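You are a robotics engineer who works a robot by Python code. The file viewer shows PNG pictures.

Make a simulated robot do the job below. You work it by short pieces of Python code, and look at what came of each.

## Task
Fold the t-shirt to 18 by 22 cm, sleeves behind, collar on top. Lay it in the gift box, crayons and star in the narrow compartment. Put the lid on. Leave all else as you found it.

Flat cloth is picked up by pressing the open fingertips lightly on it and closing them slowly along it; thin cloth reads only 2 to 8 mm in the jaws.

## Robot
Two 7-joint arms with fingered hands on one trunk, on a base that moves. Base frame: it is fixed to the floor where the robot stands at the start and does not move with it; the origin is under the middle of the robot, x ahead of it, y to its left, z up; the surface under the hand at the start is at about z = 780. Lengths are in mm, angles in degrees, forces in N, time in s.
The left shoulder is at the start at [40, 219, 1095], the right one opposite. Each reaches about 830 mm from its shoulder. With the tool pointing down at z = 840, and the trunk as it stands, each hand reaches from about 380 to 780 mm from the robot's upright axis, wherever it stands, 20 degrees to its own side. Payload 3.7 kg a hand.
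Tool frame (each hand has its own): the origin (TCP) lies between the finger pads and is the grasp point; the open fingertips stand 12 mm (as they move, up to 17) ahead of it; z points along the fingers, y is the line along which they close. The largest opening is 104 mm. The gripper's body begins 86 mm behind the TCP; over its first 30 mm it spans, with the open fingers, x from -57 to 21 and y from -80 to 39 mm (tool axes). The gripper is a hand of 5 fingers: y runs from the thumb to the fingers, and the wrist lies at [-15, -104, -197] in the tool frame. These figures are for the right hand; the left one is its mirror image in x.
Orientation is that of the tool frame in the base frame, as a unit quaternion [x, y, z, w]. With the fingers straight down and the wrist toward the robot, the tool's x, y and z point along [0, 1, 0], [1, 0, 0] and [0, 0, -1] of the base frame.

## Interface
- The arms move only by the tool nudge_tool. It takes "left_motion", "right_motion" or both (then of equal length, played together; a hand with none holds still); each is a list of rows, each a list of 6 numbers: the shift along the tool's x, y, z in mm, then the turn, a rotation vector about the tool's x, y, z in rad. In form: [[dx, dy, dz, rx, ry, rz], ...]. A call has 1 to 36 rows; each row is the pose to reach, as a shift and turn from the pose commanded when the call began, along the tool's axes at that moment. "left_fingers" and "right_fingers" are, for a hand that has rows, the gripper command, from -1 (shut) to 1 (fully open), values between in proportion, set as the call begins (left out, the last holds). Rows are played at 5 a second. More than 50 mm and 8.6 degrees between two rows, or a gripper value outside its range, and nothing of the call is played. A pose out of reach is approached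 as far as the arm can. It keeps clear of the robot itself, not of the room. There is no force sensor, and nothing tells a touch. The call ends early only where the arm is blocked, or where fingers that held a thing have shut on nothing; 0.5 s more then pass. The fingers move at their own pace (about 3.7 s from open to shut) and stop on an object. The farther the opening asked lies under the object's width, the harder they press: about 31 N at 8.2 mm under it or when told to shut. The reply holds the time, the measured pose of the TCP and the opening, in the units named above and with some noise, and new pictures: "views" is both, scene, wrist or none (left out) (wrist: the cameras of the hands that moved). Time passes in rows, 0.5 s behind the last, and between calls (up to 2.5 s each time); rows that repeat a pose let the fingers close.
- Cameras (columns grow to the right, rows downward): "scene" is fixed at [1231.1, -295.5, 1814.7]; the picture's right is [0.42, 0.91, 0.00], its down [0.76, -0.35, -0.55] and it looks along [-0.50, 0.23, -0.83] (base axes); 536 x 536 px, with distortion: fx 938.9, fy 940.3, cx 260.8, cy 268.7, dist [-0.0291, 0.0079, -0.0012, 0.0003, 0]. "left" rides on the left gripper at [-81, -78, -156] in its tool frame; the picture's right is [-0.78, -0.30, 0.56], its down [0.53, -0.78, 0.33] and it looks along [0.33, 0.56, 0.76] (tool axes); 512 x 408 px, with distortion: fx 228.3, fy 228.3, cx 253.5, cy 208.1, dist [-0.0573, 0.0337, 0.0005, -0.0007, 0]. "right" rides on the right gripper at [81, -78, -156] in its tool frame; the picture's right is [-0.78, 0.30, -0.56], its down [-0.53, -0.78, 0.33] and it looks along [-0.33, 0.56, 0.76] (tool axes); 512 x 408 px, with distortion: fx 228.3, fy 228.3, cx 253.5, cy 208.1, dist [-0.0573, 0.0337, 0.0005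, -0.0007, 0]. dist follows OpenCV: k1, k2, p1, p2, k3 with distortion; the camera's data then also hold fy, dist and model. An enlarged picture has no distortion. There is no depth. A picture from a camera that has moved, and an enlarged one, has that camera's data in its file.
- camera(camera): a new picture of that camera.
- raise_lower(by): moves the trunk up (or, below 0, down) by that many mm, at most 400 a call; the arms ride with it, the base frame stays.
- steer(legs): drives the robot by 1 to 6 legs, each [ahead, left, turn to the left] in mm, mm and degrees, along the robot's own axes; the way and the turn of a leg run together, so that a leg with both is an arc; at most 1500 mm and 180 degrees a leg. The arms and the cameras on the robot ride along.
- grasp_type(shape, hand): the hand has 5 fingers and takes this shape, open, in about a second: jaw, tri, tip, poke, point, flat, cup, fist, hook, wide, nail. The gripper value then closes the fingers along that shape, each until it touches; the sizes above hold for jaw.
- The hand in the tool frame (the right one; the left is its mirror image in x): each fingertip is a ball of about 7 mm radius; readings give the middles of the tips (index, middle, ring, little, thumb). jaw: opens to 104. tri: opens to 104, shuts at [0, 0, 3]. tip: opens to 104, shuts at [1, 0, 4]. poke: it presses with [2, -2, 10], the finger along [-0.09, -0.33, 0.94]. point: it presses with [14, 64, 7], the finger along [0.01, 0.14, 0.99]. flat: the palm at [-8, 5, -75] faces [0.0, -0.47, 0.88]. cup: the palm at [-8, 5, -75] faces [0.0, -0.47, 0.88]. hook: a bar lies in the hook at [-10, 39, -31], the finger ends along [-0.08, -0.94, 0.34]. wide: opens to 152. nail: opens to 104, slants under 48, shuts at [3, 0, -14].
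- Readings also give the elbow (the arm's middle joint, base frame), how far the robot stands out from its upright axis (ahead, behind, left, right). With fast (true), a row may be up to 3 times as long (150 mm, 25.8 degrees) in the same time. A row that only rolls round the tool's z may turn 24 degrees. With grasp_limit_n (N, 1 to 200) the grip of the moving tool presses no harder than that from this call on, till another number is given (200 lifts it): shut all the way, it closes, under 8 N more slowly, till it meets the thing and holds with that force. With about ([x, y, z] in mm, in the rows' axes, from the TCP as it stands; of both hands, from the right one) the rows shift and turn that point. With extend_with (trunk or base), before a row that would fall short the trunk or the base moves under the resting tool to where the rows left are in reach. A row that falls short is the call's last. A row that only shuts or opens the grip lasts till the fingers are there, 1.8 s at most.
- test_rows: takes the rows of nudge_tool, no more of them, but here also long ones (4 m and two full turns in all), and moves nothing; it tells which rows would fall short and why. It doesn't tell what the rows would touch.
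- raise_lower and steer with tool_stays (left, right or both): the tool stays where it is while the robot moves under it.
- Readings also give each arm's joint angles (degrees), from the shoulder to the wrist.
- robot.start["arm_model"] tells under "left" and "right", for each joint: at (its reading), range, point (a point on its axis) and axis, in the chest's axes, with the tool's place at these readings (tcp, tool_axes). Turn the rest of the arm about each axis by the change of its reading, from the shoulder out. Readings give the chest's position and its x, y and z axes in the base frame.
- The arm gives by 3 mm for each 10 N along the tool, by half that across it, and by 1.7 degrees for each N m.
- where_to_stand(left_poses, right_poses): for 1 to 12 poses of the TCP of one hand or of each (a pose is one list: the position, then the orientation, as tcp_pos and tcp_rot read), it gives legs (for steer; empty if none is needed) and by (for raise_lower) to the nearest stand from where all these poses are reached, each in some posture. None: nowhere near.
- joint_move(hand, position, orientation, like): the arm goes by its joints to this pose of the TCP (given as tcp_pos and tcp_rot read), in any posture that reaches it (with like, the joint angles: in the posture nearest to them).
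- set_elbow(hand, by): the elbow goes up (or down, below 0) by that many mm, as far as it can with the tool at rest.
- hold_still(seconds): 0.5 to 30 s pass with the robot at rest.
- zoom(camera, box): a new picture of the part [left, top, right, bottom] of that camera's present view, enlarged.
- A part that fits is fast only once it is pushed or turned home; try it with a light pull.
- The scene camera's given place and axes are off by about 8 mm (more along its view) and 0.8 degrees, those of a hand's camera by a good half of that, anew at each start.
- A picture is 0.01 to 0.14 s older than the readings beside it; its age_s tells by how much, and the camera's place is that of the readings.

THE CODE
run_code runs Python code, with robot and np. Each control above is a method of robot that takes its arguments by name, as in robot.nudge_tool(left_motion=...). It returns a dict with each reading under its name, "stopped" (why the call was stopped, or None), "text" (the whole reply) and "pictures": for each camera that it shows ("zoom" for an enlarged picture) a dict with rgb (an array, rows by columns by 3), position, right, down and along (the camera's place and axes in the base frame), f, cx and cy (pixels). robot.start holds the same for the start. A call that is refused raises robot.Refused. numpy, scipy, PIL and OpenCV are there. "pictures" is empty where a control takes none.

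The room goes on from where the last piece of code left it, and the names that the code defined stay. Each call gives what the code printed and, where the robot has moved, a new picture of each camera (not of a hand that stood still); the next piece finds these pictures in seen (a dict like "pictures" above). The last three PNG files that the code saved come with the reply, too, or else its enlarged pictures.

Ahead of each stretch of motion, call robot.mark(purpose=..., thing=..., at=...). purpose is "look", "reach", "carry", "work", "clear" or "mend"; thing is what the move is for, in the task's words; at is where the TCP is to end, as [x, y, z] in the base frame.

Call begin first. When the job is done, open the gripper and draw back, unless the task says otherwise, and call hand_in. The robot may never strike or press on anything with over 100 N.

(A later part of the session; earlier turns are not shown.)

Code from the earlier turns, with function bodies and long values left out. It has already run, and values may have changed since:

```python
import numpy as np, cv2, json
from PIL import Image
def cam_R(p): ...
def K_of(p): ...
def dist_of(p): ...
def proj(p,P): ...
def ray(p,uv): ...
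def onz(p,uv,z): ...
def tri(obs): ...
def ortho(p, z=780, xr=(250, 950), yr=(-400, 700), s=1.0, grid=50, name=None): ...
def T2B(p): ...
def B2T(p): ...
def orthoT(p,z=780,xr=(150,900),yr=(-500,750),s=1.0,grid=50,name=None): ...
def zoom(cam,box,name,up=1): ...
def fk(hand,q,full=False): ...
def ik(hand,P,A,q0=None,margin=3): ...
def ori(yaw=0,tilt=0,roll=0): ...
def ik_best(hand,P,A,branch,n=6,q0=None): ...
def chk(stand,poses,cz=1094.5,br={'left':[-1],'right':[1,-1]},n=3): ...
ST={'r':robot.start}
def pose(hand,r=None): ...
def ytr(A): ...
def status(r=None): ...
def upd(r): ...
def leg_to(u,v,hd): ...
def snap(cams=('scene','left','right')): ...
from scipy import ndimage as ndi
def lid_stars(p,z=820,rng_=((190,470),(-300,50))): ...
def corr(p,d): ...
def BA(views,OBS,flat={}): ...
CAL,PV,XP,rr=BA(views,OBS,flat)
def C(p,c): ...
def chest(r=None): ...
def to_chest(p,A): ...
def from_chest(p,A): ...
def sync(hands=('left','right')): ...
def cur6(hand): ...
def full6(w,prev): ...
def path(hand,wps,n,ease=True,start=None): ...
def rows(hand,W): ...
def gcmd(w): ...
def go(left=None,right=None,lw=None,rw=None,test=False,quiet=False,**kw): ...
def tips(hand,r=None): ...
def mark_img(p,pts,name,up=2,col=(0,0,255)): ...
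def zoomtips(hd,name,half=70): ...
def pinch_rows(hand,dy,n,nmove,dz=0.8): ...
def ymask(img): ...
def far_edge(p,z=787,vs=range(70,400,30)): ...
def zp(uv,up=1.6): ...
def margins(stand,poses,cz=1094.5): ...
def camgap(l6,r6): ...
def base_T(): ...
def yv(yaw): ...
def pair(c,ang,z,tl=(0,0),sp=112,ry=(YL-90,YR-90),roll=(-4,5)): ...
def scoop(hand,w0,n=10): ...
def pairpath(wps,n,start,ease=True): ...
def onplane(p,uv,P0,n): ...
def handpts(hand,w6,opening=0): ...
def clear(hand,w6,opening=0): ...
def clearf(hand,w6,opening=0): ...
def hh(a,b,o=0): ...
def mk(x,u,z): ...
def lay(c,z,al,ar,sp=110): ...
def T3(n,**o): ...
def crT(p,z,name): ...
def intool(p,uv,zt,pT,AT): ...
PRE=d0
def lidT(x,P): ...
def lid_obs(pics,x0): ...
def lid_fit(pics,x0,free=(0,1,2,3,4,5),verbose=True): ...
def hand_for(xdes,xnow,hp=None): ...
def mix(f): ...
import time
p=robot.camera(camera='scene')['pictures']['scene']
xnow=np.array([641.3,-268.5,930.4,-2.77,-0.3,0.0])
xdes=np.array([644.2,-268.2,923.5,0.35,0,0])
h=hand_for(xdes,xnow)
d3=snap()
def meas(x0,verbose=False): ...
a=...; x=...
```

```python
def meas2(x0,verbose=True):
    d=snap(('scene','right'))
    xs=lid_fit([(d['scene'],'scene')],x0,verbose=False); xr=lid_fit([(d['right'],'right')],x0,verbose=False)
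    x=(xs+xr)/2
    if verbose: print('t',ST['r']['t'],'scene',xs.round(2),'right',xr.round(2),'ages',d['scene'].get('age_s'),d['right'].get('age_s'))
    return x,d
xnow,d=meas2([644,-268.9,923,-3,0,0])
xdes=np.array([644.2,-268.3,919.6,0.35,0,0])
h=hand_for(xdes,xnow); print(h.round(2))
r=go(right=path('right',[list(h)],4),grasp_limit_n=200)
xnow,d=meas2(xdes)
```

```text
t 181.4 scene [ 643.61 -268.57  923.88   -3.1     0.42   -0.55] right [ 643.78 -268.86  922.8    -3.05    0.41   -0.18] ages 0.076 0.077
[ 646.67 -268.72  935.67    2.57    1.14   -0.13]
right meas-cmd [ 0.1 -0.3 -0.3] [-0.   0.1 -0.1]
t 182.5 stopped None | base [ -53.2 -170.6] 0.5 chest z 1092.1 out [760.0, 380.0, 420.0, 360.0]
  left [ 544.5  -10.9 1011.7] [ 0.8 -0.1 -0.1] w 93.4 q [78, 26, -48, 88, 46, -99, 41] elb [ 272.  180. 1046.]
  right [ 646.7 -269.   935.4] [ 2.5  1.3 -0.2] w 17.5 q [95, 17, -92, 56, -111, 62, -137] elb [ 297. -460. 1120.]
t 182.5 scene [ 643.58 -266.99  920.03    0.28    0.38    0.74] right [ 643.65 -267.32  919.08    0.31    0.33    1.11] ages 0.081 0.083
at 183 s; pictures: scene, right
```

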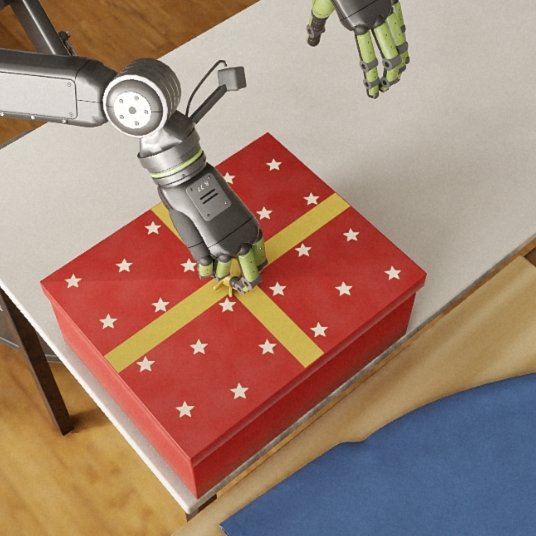

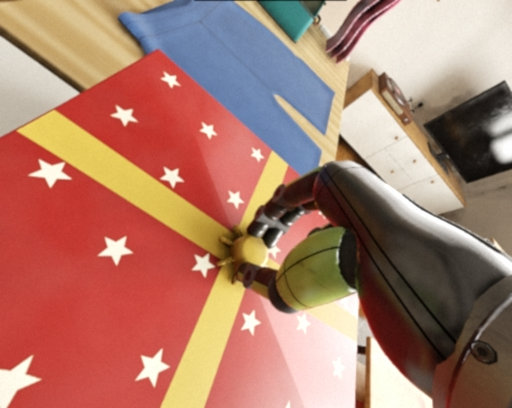

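```python
ims=[]
for box in ([20,260,100,340],[155,420,235,500],[370,250,450,330]):
    z=robot.zoom(camera='scene',box=box)['pictures']['zoom']; ims.append(Image.fromarray(z['rgb']).resize((480,480),Image.LANCZOS))
z=robot.zoom(camera='left',box=[360,210,460,290])['pictures']['zoom']; ims.append(Image.fromarray(z['rgb']).resize((600,480),Image.LANCZOS))
M=Image.new('RGB',(1080,960)); M.paste(ims[0],(0,0)); M.paste(ims[1],(480,0)); M.paste(ims[2],(0,480)); M.paste(ims[3],(480,480)); M.save('c.png')
p=robot.camera(camera='left')['pictures']['left']; lid_fit([(p,'left')],xdes)
```

```text
['left'] 9 x [ 644.29 -266.43  919.72    0.33    0.41    1.29] rms 0.13 sd [0.18 0.1  0.27 0.04 0.09 0.11]
at 183 s; pictures: c.png
```

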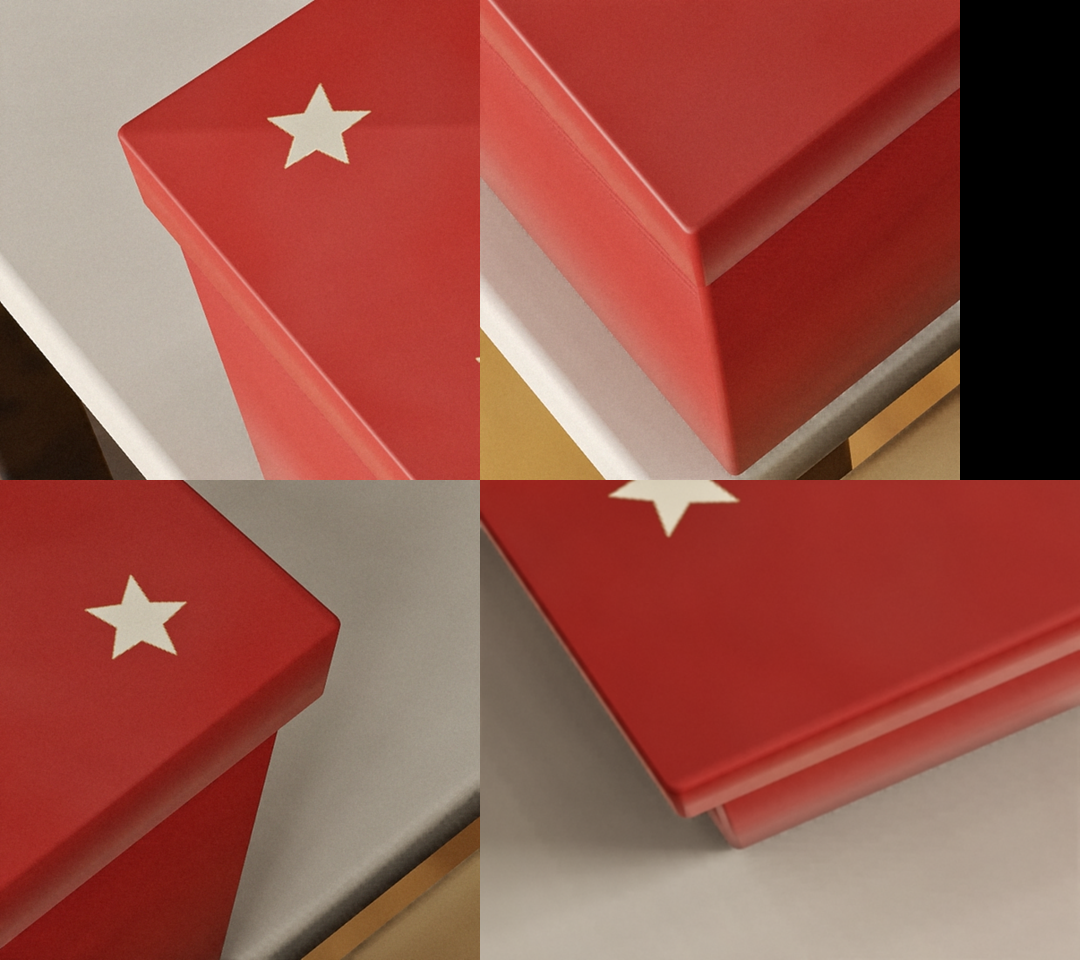

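```python
from PIL import ImageDraw
xs=np.array([643.58,-266.99,920.03,0.28,0.38,0.74])
def lid_edges(x,a=273.5/2,b=339/2,hh_=30):
    c=np.array([[-a,b],[a,b],[a,-b],[-a,-b]]); E=[]
    for i in range(4):
        j=(i+1)%4
        E.append(lidT(x,np.array([[*c[i],0],[*c[j],0]]))); E.append(lidT(x,np.array([[*c[i],-hh_],[*c[j],-hh_]]))); E.append(lidT(x,np.array([[*c[i],0],[*c[i],-hh_]])))
    return E
BX=[XP[k] for k in ('rimNL','rimFL','rimFR','rimNR')]
def box_edges():
    E=[]
    for i in range(4):
        E.append(np.array([BX[i],BX[(i+1)%4]])); E.append(np.array([BX[i],[BX[i][0],BX[i][1],780.5]]))
    return E
ims=[]
for box in ([25,265,85,325],[165,440,225,500],[380,255,440,315],[240,115,300,175]):
    z=robot.zoom(camera='scene',box=box)['pictures']['zoom']; pc=C(z,'S'); s=540/z['rgb'].shape[1]
    im=Image.fromarray(z['rgb']).resize((540,540),Image.LANCZOS); dr=ImageDraw.Draw(im)
    for E,col in ((lid_edges(xs),(0,255,255)),(box_edges(),(0,255,0))):
        for e in E:
            P=np.linspace(e[0],e[1],int(np.linalg.norm(e[1]-e[0])/2.5)); uv=(proj(pc,np.array([T2B(q) for q in P]))+0.5)*s-0.5
            for q in uv: dr.ellipse([q[0]-0.6,q[1]-0.6,q[0]+0.6,q[1]+0.6],fill=col)
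    ims.append(im)
M=Image.new('RGB',(1080,1080))
for i,im in enumerate(ims): M.paste(im,((i%2)*540,(i//2)*540))
M.save('c.png')
```

```text
at 183 s; pictures: c.png
```

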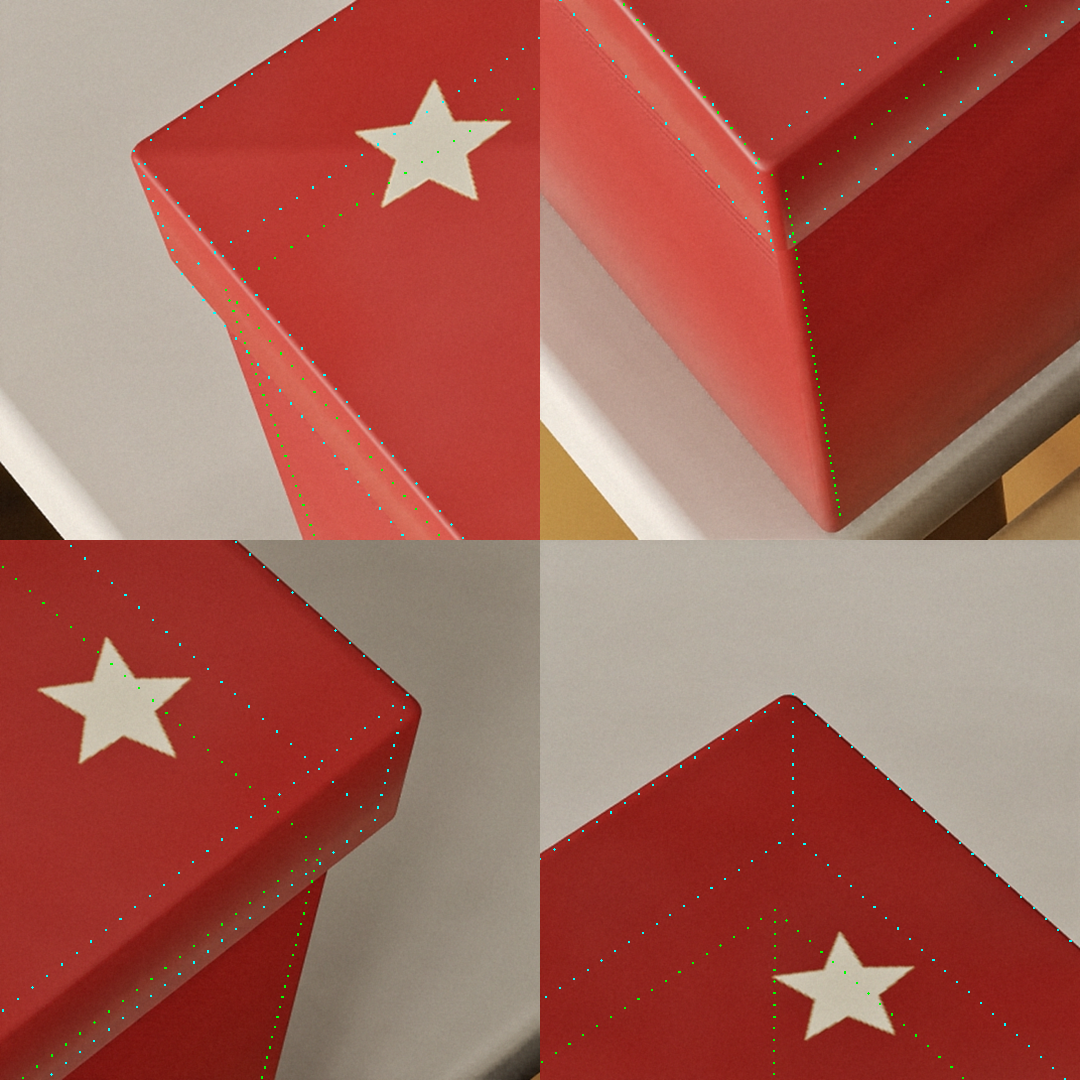

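```python
xdes=np.array([643.5,-268.2,910.5,0.32,0.1,0.2])
h=hand_for(xdes,xnow); print(h.round(2))
c0=cur6('right')
W=np.array([np.r_[h[:2],c0[2]-2.0,h[3:]],np.r_[h[:2],c0[2]-5.5,h[3:]],h])
r=go(right=W)
x5,d=meas2(xdes)
free=(x5[2]<913) and abs(x5[4])<1.2 and abs(x5[5])<1.2
print('free',free)
if free:
    xdes=np.array([x5[0],x5[1],893.5,x5[3],0,0])
    h=hand_for(xdes,x5); print(h.round(2))
    r=go(right=path('right',[list(h)],4))
    x6,d=meas2(xdes)
Image.fromarray(d['scene']['rgb']).resize((1072,1072),Image.LANCZOS).save('s.png')
```

```text
[ 646.48 -269.57  926.64    2.6     1.36   -0.87]
right meas-cmd [0.  0.1 4.6] [-0.2  0.3 -0.3]
t 183.3 stopped None | base [ -53.2 -170.6] 0.5 chest z 1092.1 out [760.0, 380.0, 420.0, 360.0]
  left [ 544.1  -11.  1011.8] [ 0.8 -0.   0. ] w 93.4 q [78, 26, -48, 88, 46, -99, 41] elb [ 272.  180. 1046.]
  right [ 646.5 -269.4  931.2] [ 2.4  1.7 -1.2] w 17.2 q [95, 17, -93, 57, -112, 62, -136] elb [ 297. -459. 1119.]
t 183.3 scene [ 643.81 -269.51  916.29    8.17    0.02   -0.2 ] right [ 643.84 -269.8   915.16    8.19   -0.17    0.24] ages 0.082 0.084
free False
at 183 s; pictures: scene, right, s.png
```

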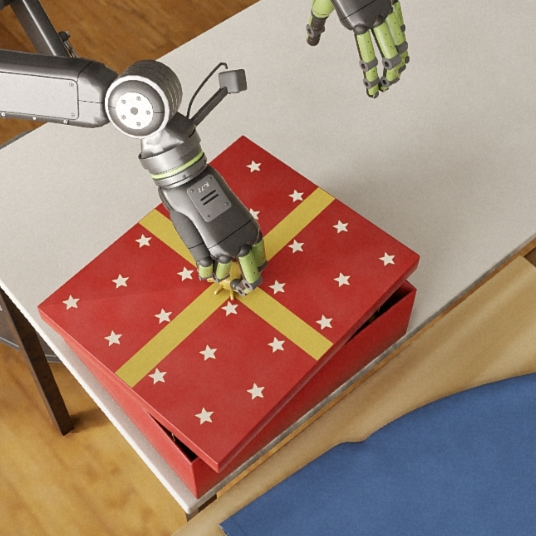

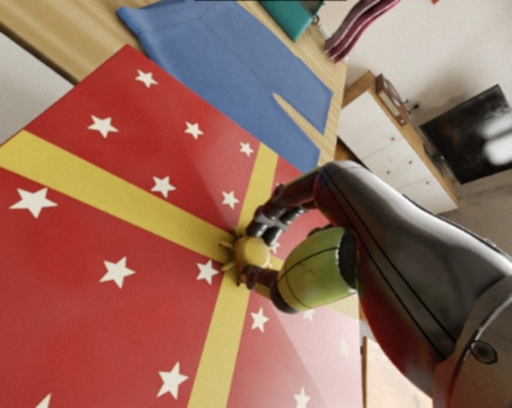

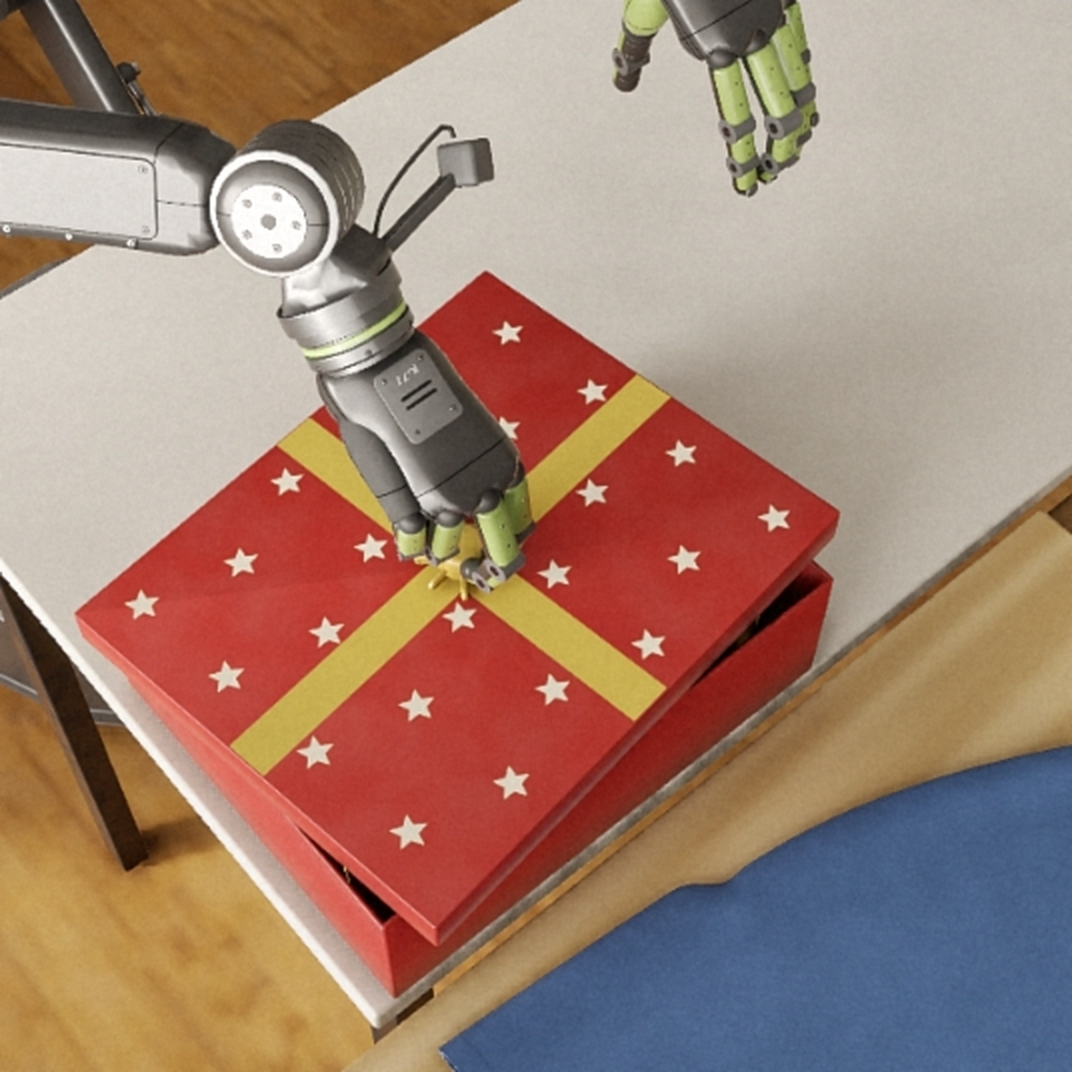

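```python
robot.mark(purpose='mend',thing='lid',at=T2B([646,-268.5,931]).tolist())
c0=cur6('right')
xn=x5.copy(); xn[4:]=0
xdes=np.array([643.5,-268.3,xn[2],0.3,0,0])
h=hand_for(xdes,xn); h[2]=931.3; print(c0.round(2),h.round(2))
W=path('right',[list(h)],9,start=np.r_[c0[:2],931.3,c0[3:]])
W=np.vstack([np.r_[c0[:2],931.3,c0[3:]],W])
r=go(right=W)
x6,d=meas2([643.5,-268.3,916,3,0,0])
Image.fromarray(d['scene']['rgb']).resize((1072,1072),Image.LANCZOS).save('s.png')
```

```text
[ 646.48 -269.57  926.64    2.6     1.36   -0.87] [ 646.14 -268.58  931.3    -5.28    1.36   -0.87]
right meas-cmd [ 0.6  0.1 -0.3] [ 0.1  0.  -0.1]
t 185.9 stopped None | base [ -53.2 -170.6] 0.5 chest z 1092.1 out [750.0, 380.0, 420.0, 350.0]
  left [ 544.6  -10.8 1011.4] [ 0.8 -0.1 -0.1] w 93.4 q [78, 26, -48, 88, 46, -99, 41] elb [ 272.  180. 1046.]
  right [ 646.8 -268.5  931. ] [-5.2  1.4 -0.9] w 16.2 q [96, 15, -94, 56, -114, 66, -128] elb [ 299. -448. 1122.]
t 185.9 scene [ 644.02 -268.41  916.52    5.95   -0.09   -0.21] right [ 644.37 -268.32  915.14    5.83   -0.09    0.18] ages 0.07 0.072
at 186 s; pictures: scene, right, s.png
```

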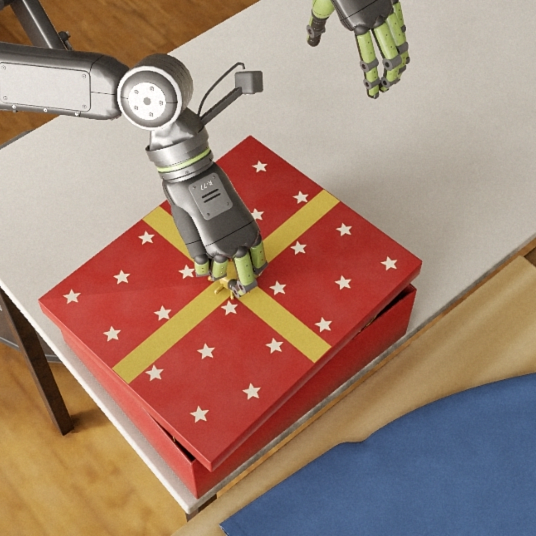

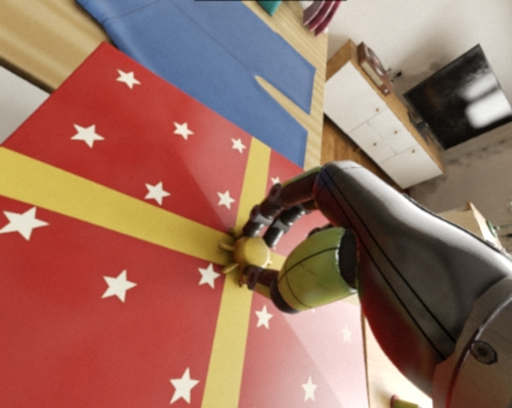

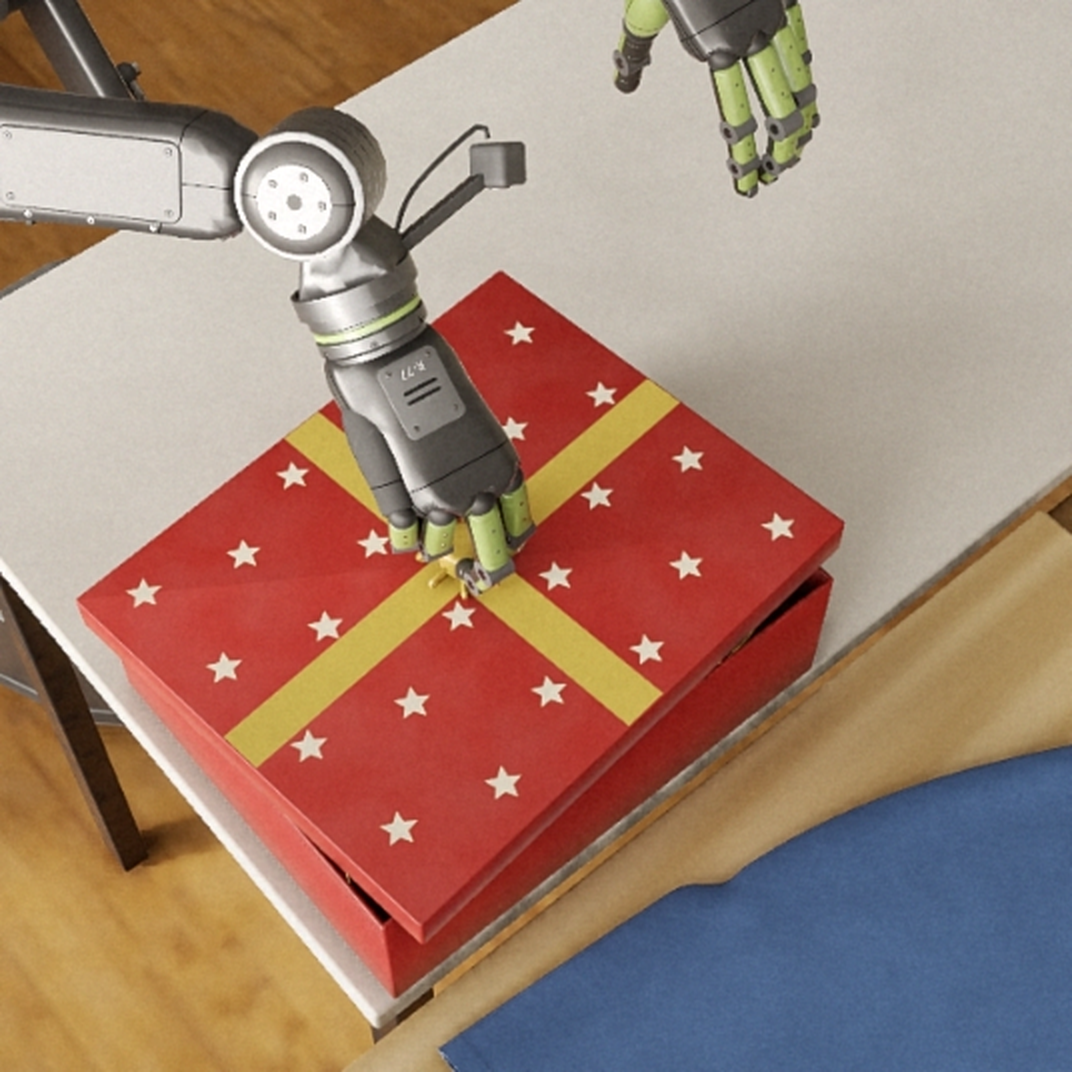

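```python
def turn_by(dy,n,x,z=None,ctr=(643.5,-268.3)):
    xn=x.copy(); xn[4:]=0
    xd=np.array([ctr[0],ctr[1],xn[2],xn[3]+dy,0,0])
    h=hand_for(xd,xn)
    if z is not None: h[2]=z
    print('to',h.round(2))
    go(right=path('right',[list(h)],n))
    return meas2([ctr[0],ctr[1],x[2],x[3]+dy/2,0,0])
x7,d=turn_by(-5.5,7,x6)
Image.fromarray(d['scene']['rgb']).resize((1072,1072),Image.LANCZOS).save('s.png')
z=zoomtips('right','t.png',40)
```

```text
to [ 645.42 -268.7   931.3   -10.78    1.36   -0.87]
right meas-cmd [ 0.6 -1.2 -0.3] [ 0.1 -0.3 -0.1]
t 187.7 stopped None | base [ -53.2 -170.6] 0.5 chest z 1092.1 out [750.0, 380.0, 420.0, 340.0]
  left [ 544.7  -10.9 1011.3] [ 0.8 -0.1 -0.1] w 93.4 q [78, 26, -48, 88, 46, -99, 41] elb [ 272.  180. 1046.]
  right [ 646.1 -269.9  931. ] [-10.7   1.   -0.9] w 15.8 q [96, 13, -95, 54, -115, 69, -122] elb [ 301. -440. 1125.]
t 187.7 scene [ 642.87 -268.9   915.77   -0.74   -0.23    0.56] right [ 643.31 -268.91  914.68   -0.73   -0.29    0.96] ages 0.074 0.075
at 188 s; pictures: scene, right, s.png, t.png
```

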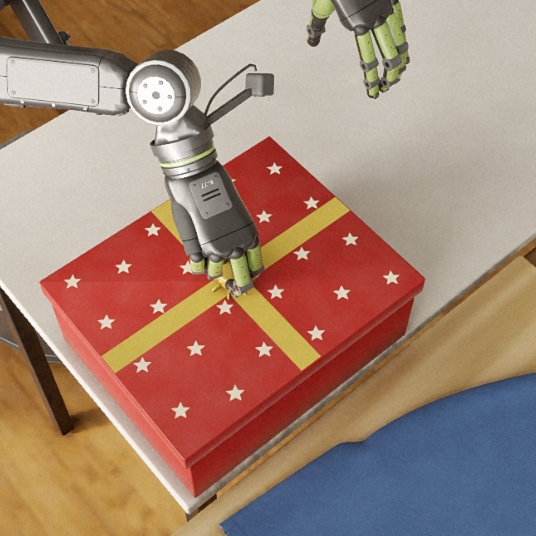

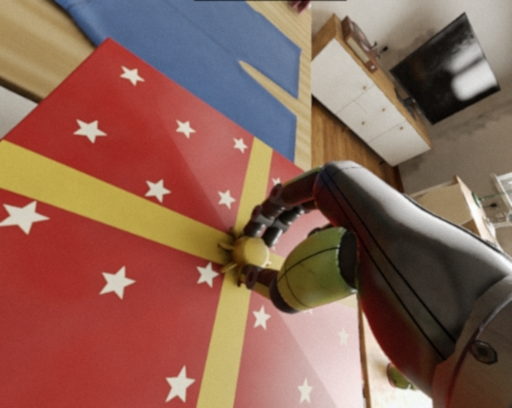

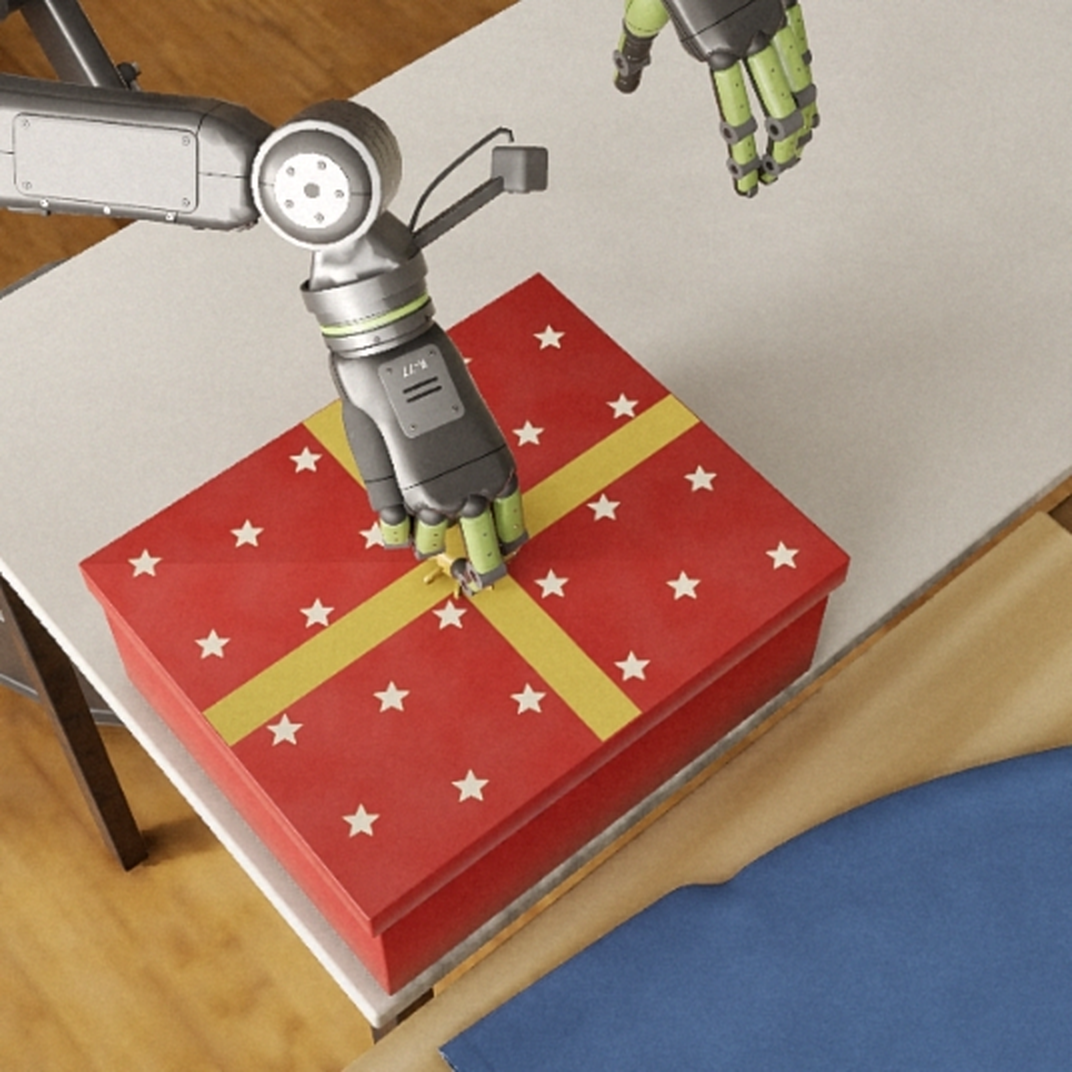

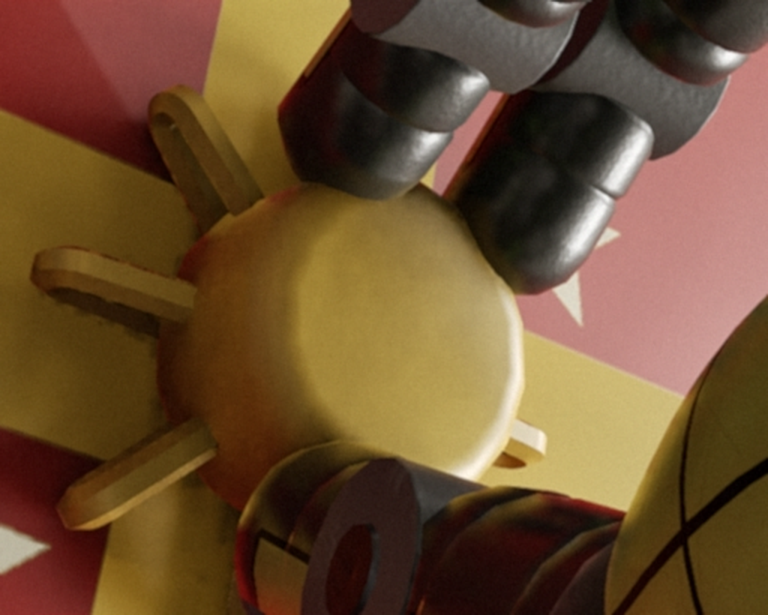

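```python
xs=np.array([642.87,-268.9,915.77,-0.74,-0.23,0.56])
def lid_edges(x,a=277/2,b=340/2,hh_=28.5,o=np.array([0.9,0,0])):
    c=np.array([[-a,b],[a,b],[a,-b],[-a,-b]]); E=[]
    for i in range(4):
        j=(i+1)%4
        E.append(lidT(x,o+np.array([[*c[i],0],[*c[j],0]]))); E.append(lidT(x,o+np.array([[*c[i],-hh_],[*c[j],-hh_]]))); E.append(lidT(x,o+np.array([[*c[i],0],[*c[i],-hh_]])))
    return E
def overlay(cam,box,Es,size=540):
    z=robot.zoom(camera=cam,box=box)['pictures']['zoom']; pc=C(z,cam); s=size/z['rgb'].shape[1]
    im=Image.fromarray(z['rgb']).resize((size,int(z['rgb'].shape[0]*s)),Image.LANCZOS); dr=ImageDraw.Draw(im)
    for E,col in Es:
        for e in E:
            P=np.linspace(e[0],e[1],int(np.linalg.norm(e[1]-e[0])/2.5)); uv=(proj(pc,np.array([T2B(q) for q in P]))+0.5)*s-0.5
            for q in uv: dr.ellipse([q[0]-0.6,q[1]-0.6,q[0]+0.6,q[1]+0.6],fill=col)
    return im,z
Es=((lid_edges(xs),(0,255,255)),(box_edges(),(0,255,0)))
ims=[overlay('scene',b,Es)[0] for b in ([25,270,105,350],[160,440,225,505],[365,265,445,345])]+[overlay('left',[365,225,425,285],Es)[0]]
M=Image.new('RGB',(1080,1080))
for i,im in enumerate(ims): M.paste(im,((i%2)*540,(i//2)*540))
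M.save('c.png')
d7=snap()
lid_fit([(d7['left'],'left')],xs)
a=np.array(Image.fromarray(PRE['scene']['rgb']).resize((1608,1608),Image.BICUBIC)); b=np.array(Image.fromarray(d7['scene']['rgb']).resize((1608,1608),Image.BICUBIC))
Image.fromarray(np.dstack([a[...,1],b[...,1],b[...,1]])[760:1560,100:1340]).save('diff.png')
```

```text
['left'] 10 x [ 643.8  -268.23  914.92   -0.41   -0.11    1.65] rms 1.57 sd [2.45 1.47 3.86 0.48 1.36 1.68]
at 188 s; pictures: c.png, diff.png
```

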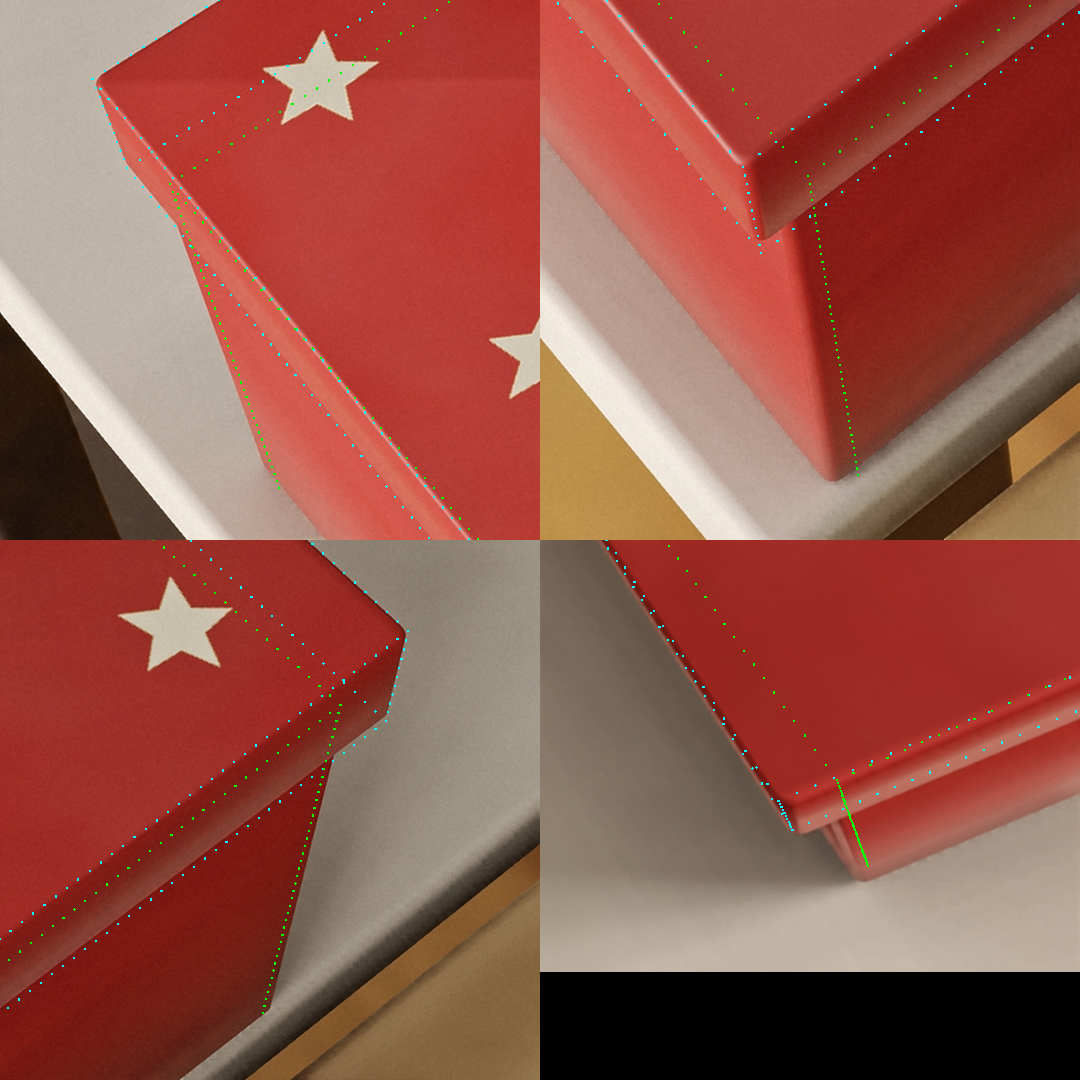

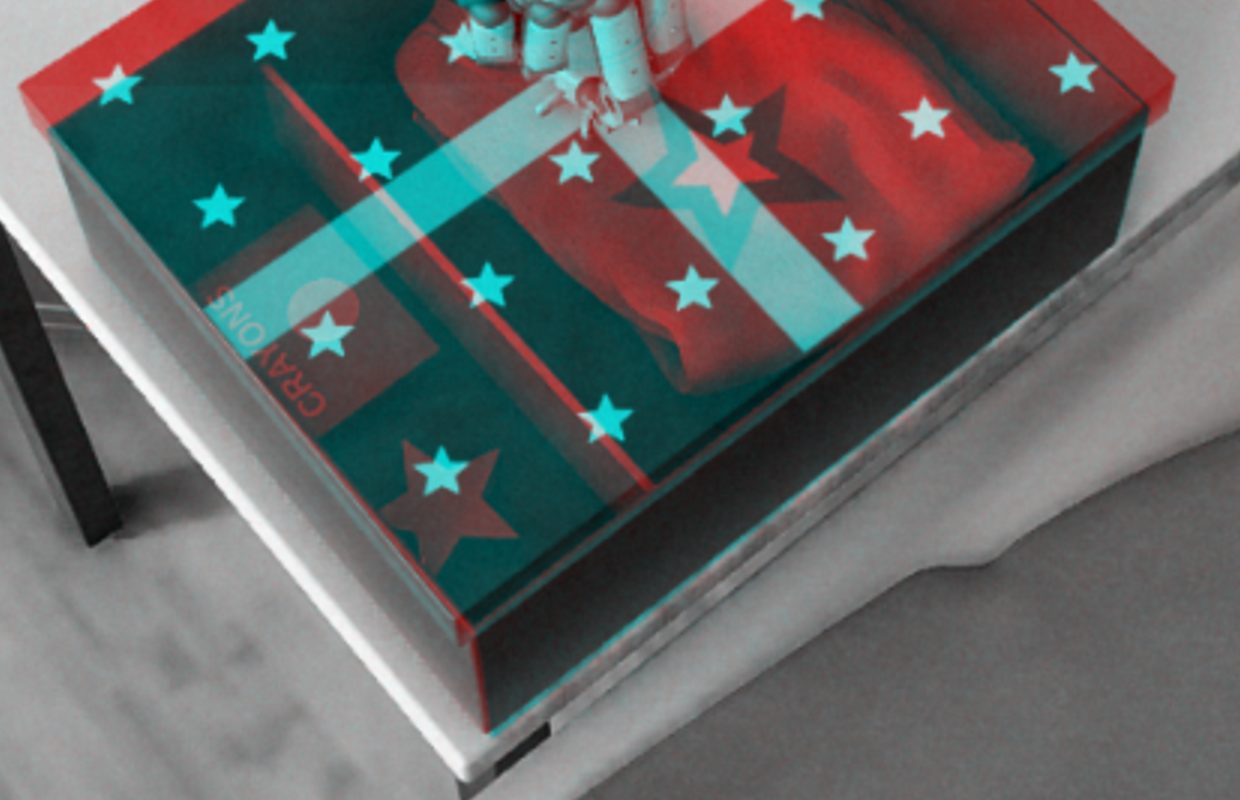

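```python
robot.mark(purpose='work',thing='lid',at=T2B([646,-268.3,903]).tolist())
c0=cur6('right')
W=np.array([c0+[0.4,0.6,-2,0.7,0,0],c0+[0.5,0.7,-4.5,1.0,0,0],c0+[0.5,0.7,-7,1.3,0,0]])
r=go(right=W)
x8,d=meas2([643,-268.5,910,-0.5,0,0])
Image.fromarray(d['scene']['rgb']).resize((1072,1072),Image.LANCZOS).save('s.png')
```

```text
right meas-cmd [ 0.4 -0.  -1.4] [-0.1 -0.2 -0.2]
t 188.7 stopped None | base [ -53.2 -170.6] 0.5 chest z 1092.1 out [750.0, 380.0, 420.0, 340.0]
  left [ 544.5  -10.6 1011.3] [ 0.8 -0.1 -0.1] w 93.4 q [78, 26, -48, 88, 46, -99, 41] elb [ 271.  181. 1046.]
  right [ 646.3 -268.   922.9] [-9.6  1.2 -1.1] w 16.5 q [95, 13, -95, 55, -115, 67, -123] elb [ 301. -440. 1120.]
t 188.7 scene [ 643.01 -267.26  907.98   -0.97    0.7    -0.55] right [ 643.36 -266.78  906.65   -0.87    0.69   -0.19] ages 0.075 0.077
at 189 s; pictures: scene, right, s.png
```

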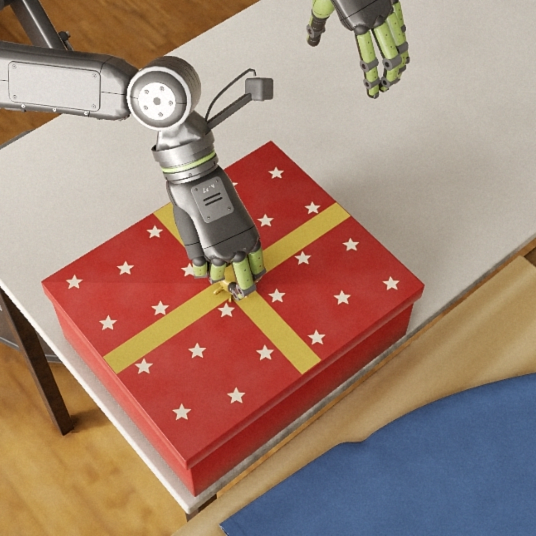

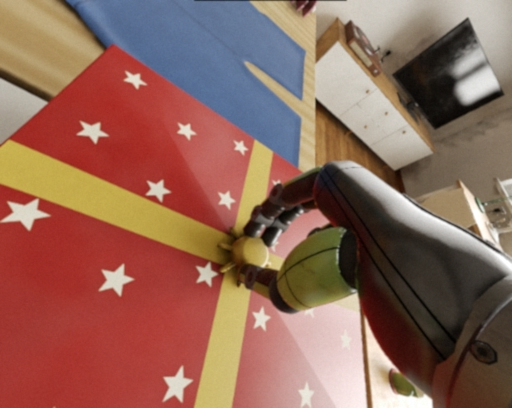

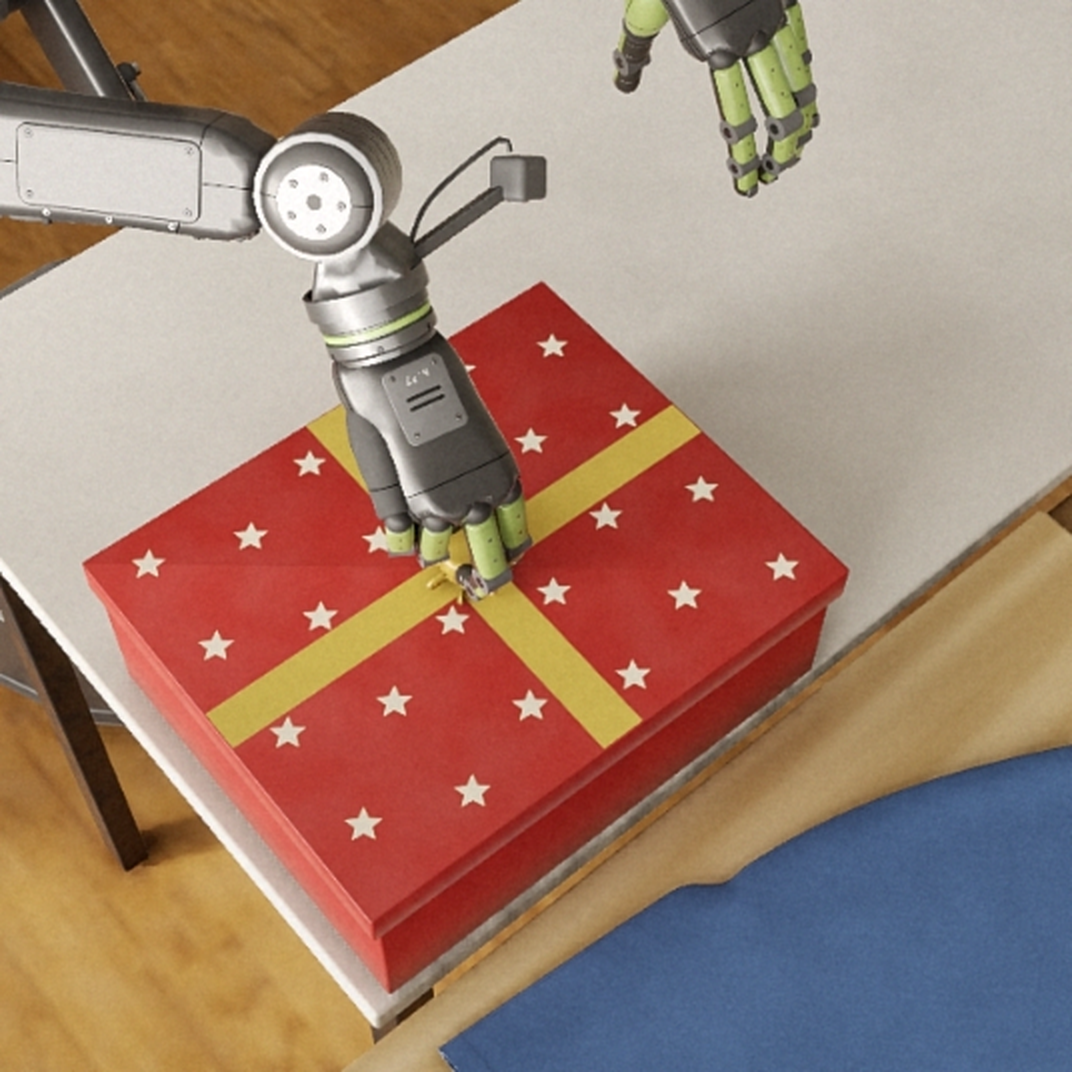

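```python
xn=x8.copy(); xn[4:]=0
h=hand_for(np.array([642.9,-268.1,xn[2],xn[3]+4,0,0]),xn); h[2]=901.5; print(h.round(2))
r=go(right=path('right',[list(h)],6))
x9,d=meas2([643,-268.2,890,-0.5,0,0])
Image.fromarray(d['scene']['rgb']).resize((1072,1072),Image.LANCZOS).save('s.png')
```

```text
[ 645.69 -268.89  901.5    -5.48    1.36   -0.87]
right meas-cmd [0.7 0.2 7.1] [-0.2  0.2 -0.1]
t 190.1 stopped None | base [ -53.2 -170.6] 0.5 chest z 1092.1 out [750.0, 380.0, 420.0, 350.0]
  left [ 543.8  -10.6 1012.1] [ 0.8 -0.   0. ] w 93.4 q [78, 26, -48, 87, 46, -99, 41] elb [ 272.  180. 1046.]
  right [ 646.4 -268.7  908.6] [-5.6  1.5 -0.9] w 17.5 q [94, 15, -96, 56, -116, 64, -126] elb [ 300. -448. 1111.]
t 190.1 scene [ 642.67 -267.37  893.89   -1.12   -0.03   -0.16] right [ 643.04 -267.42  892.69   -1.07   -0.11    0.2 ] ages 0.095 0.063
at 190 s; pictures: scene, right, s.png
```

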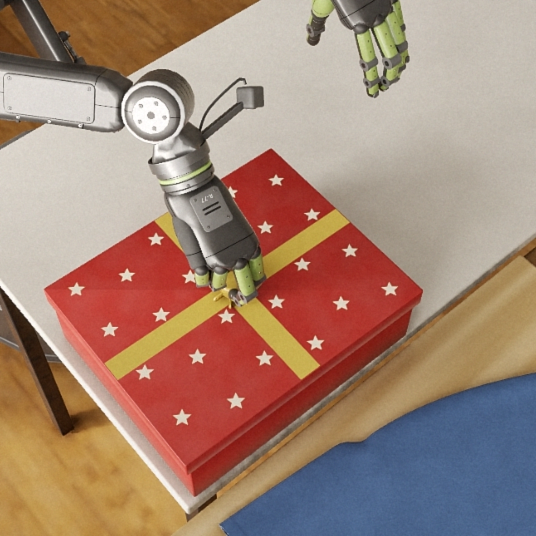

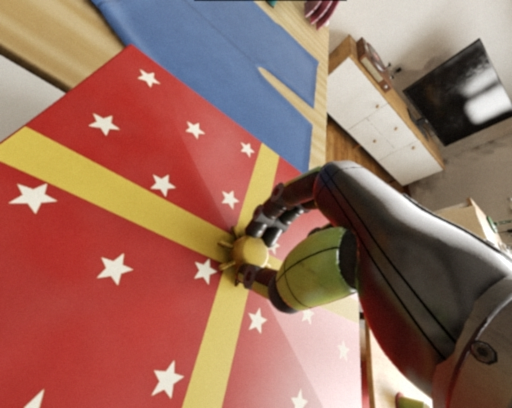

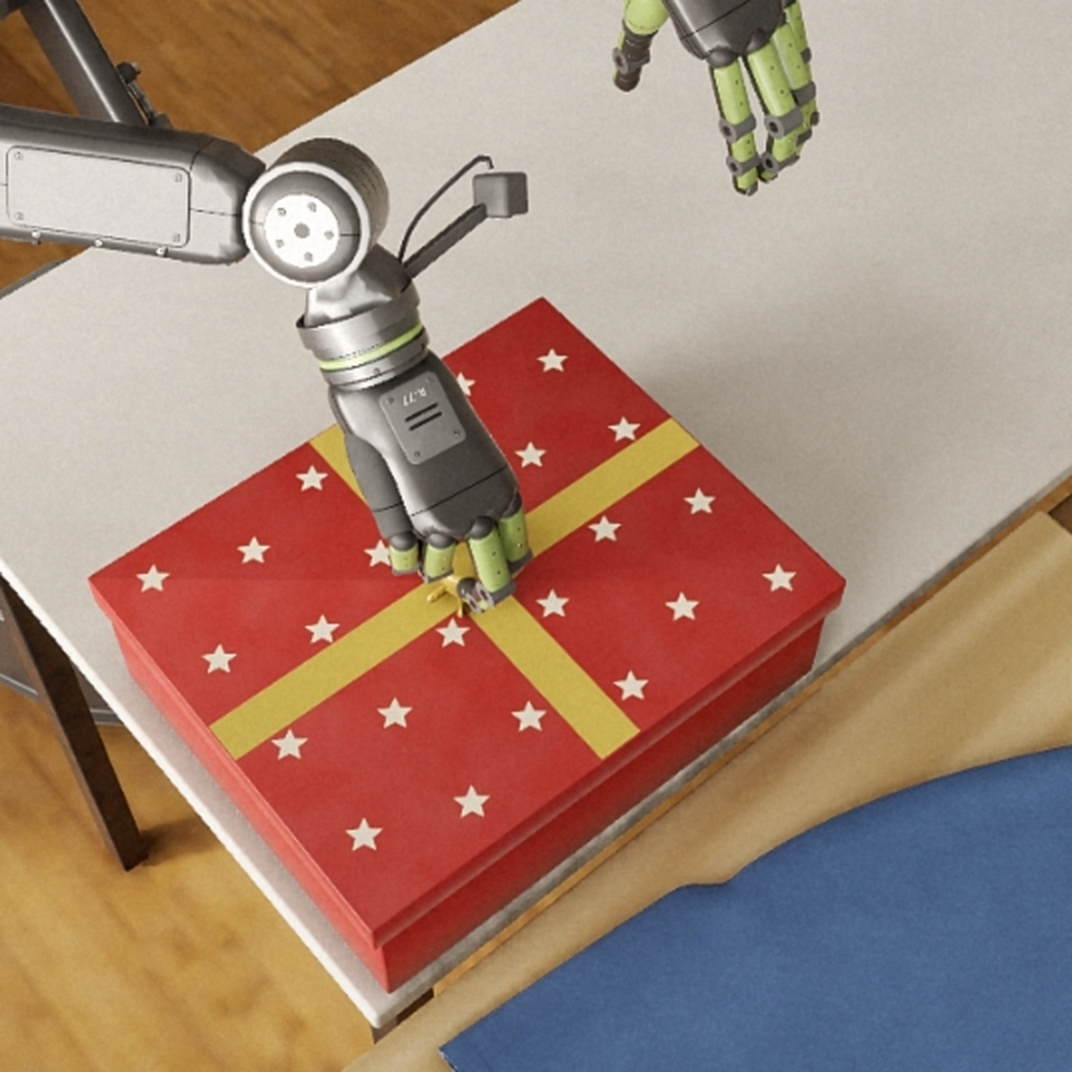

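```python
xs=np.array([642.67,-267.37,893.89,-1.12,-0.03,-0.16])
def enh(z,size=540):
    a=z['rgb'].astype(float); g=a.sum(2); g=ndi.gaussian_filter(g,1.0); g=g-0.85*ndi.gaussian_filter(g,25); 
    lo,hi=np.percentile(g,[3,97]); g=np.clip((g-lo)/(hi-lo),0,1)*255
    return Image.fromarray(g.astype(np.uint8)).convert('RGB').resize((size,size),Image.LANCZOS)
M=Image.new('RGB',(1620,1080))
for i,b in enumerate(([35,280,75,320],[168,445,208,485],[392,275,432,315])):
    z=robot.zoom(camera='scene',box=b)['pictures']['zoom']
    M.paste(Image.fromarray(z['rgb']).resize((540,540),Image.LANCZOS),(540*i,0)); M.paste(enh(z),(540*i,540))
M.save('c.png')
z=zoom('left',[375,235,425,280],'l.png',1.5)
```

```text
at 190 s; pictures: c.png, l.png
```

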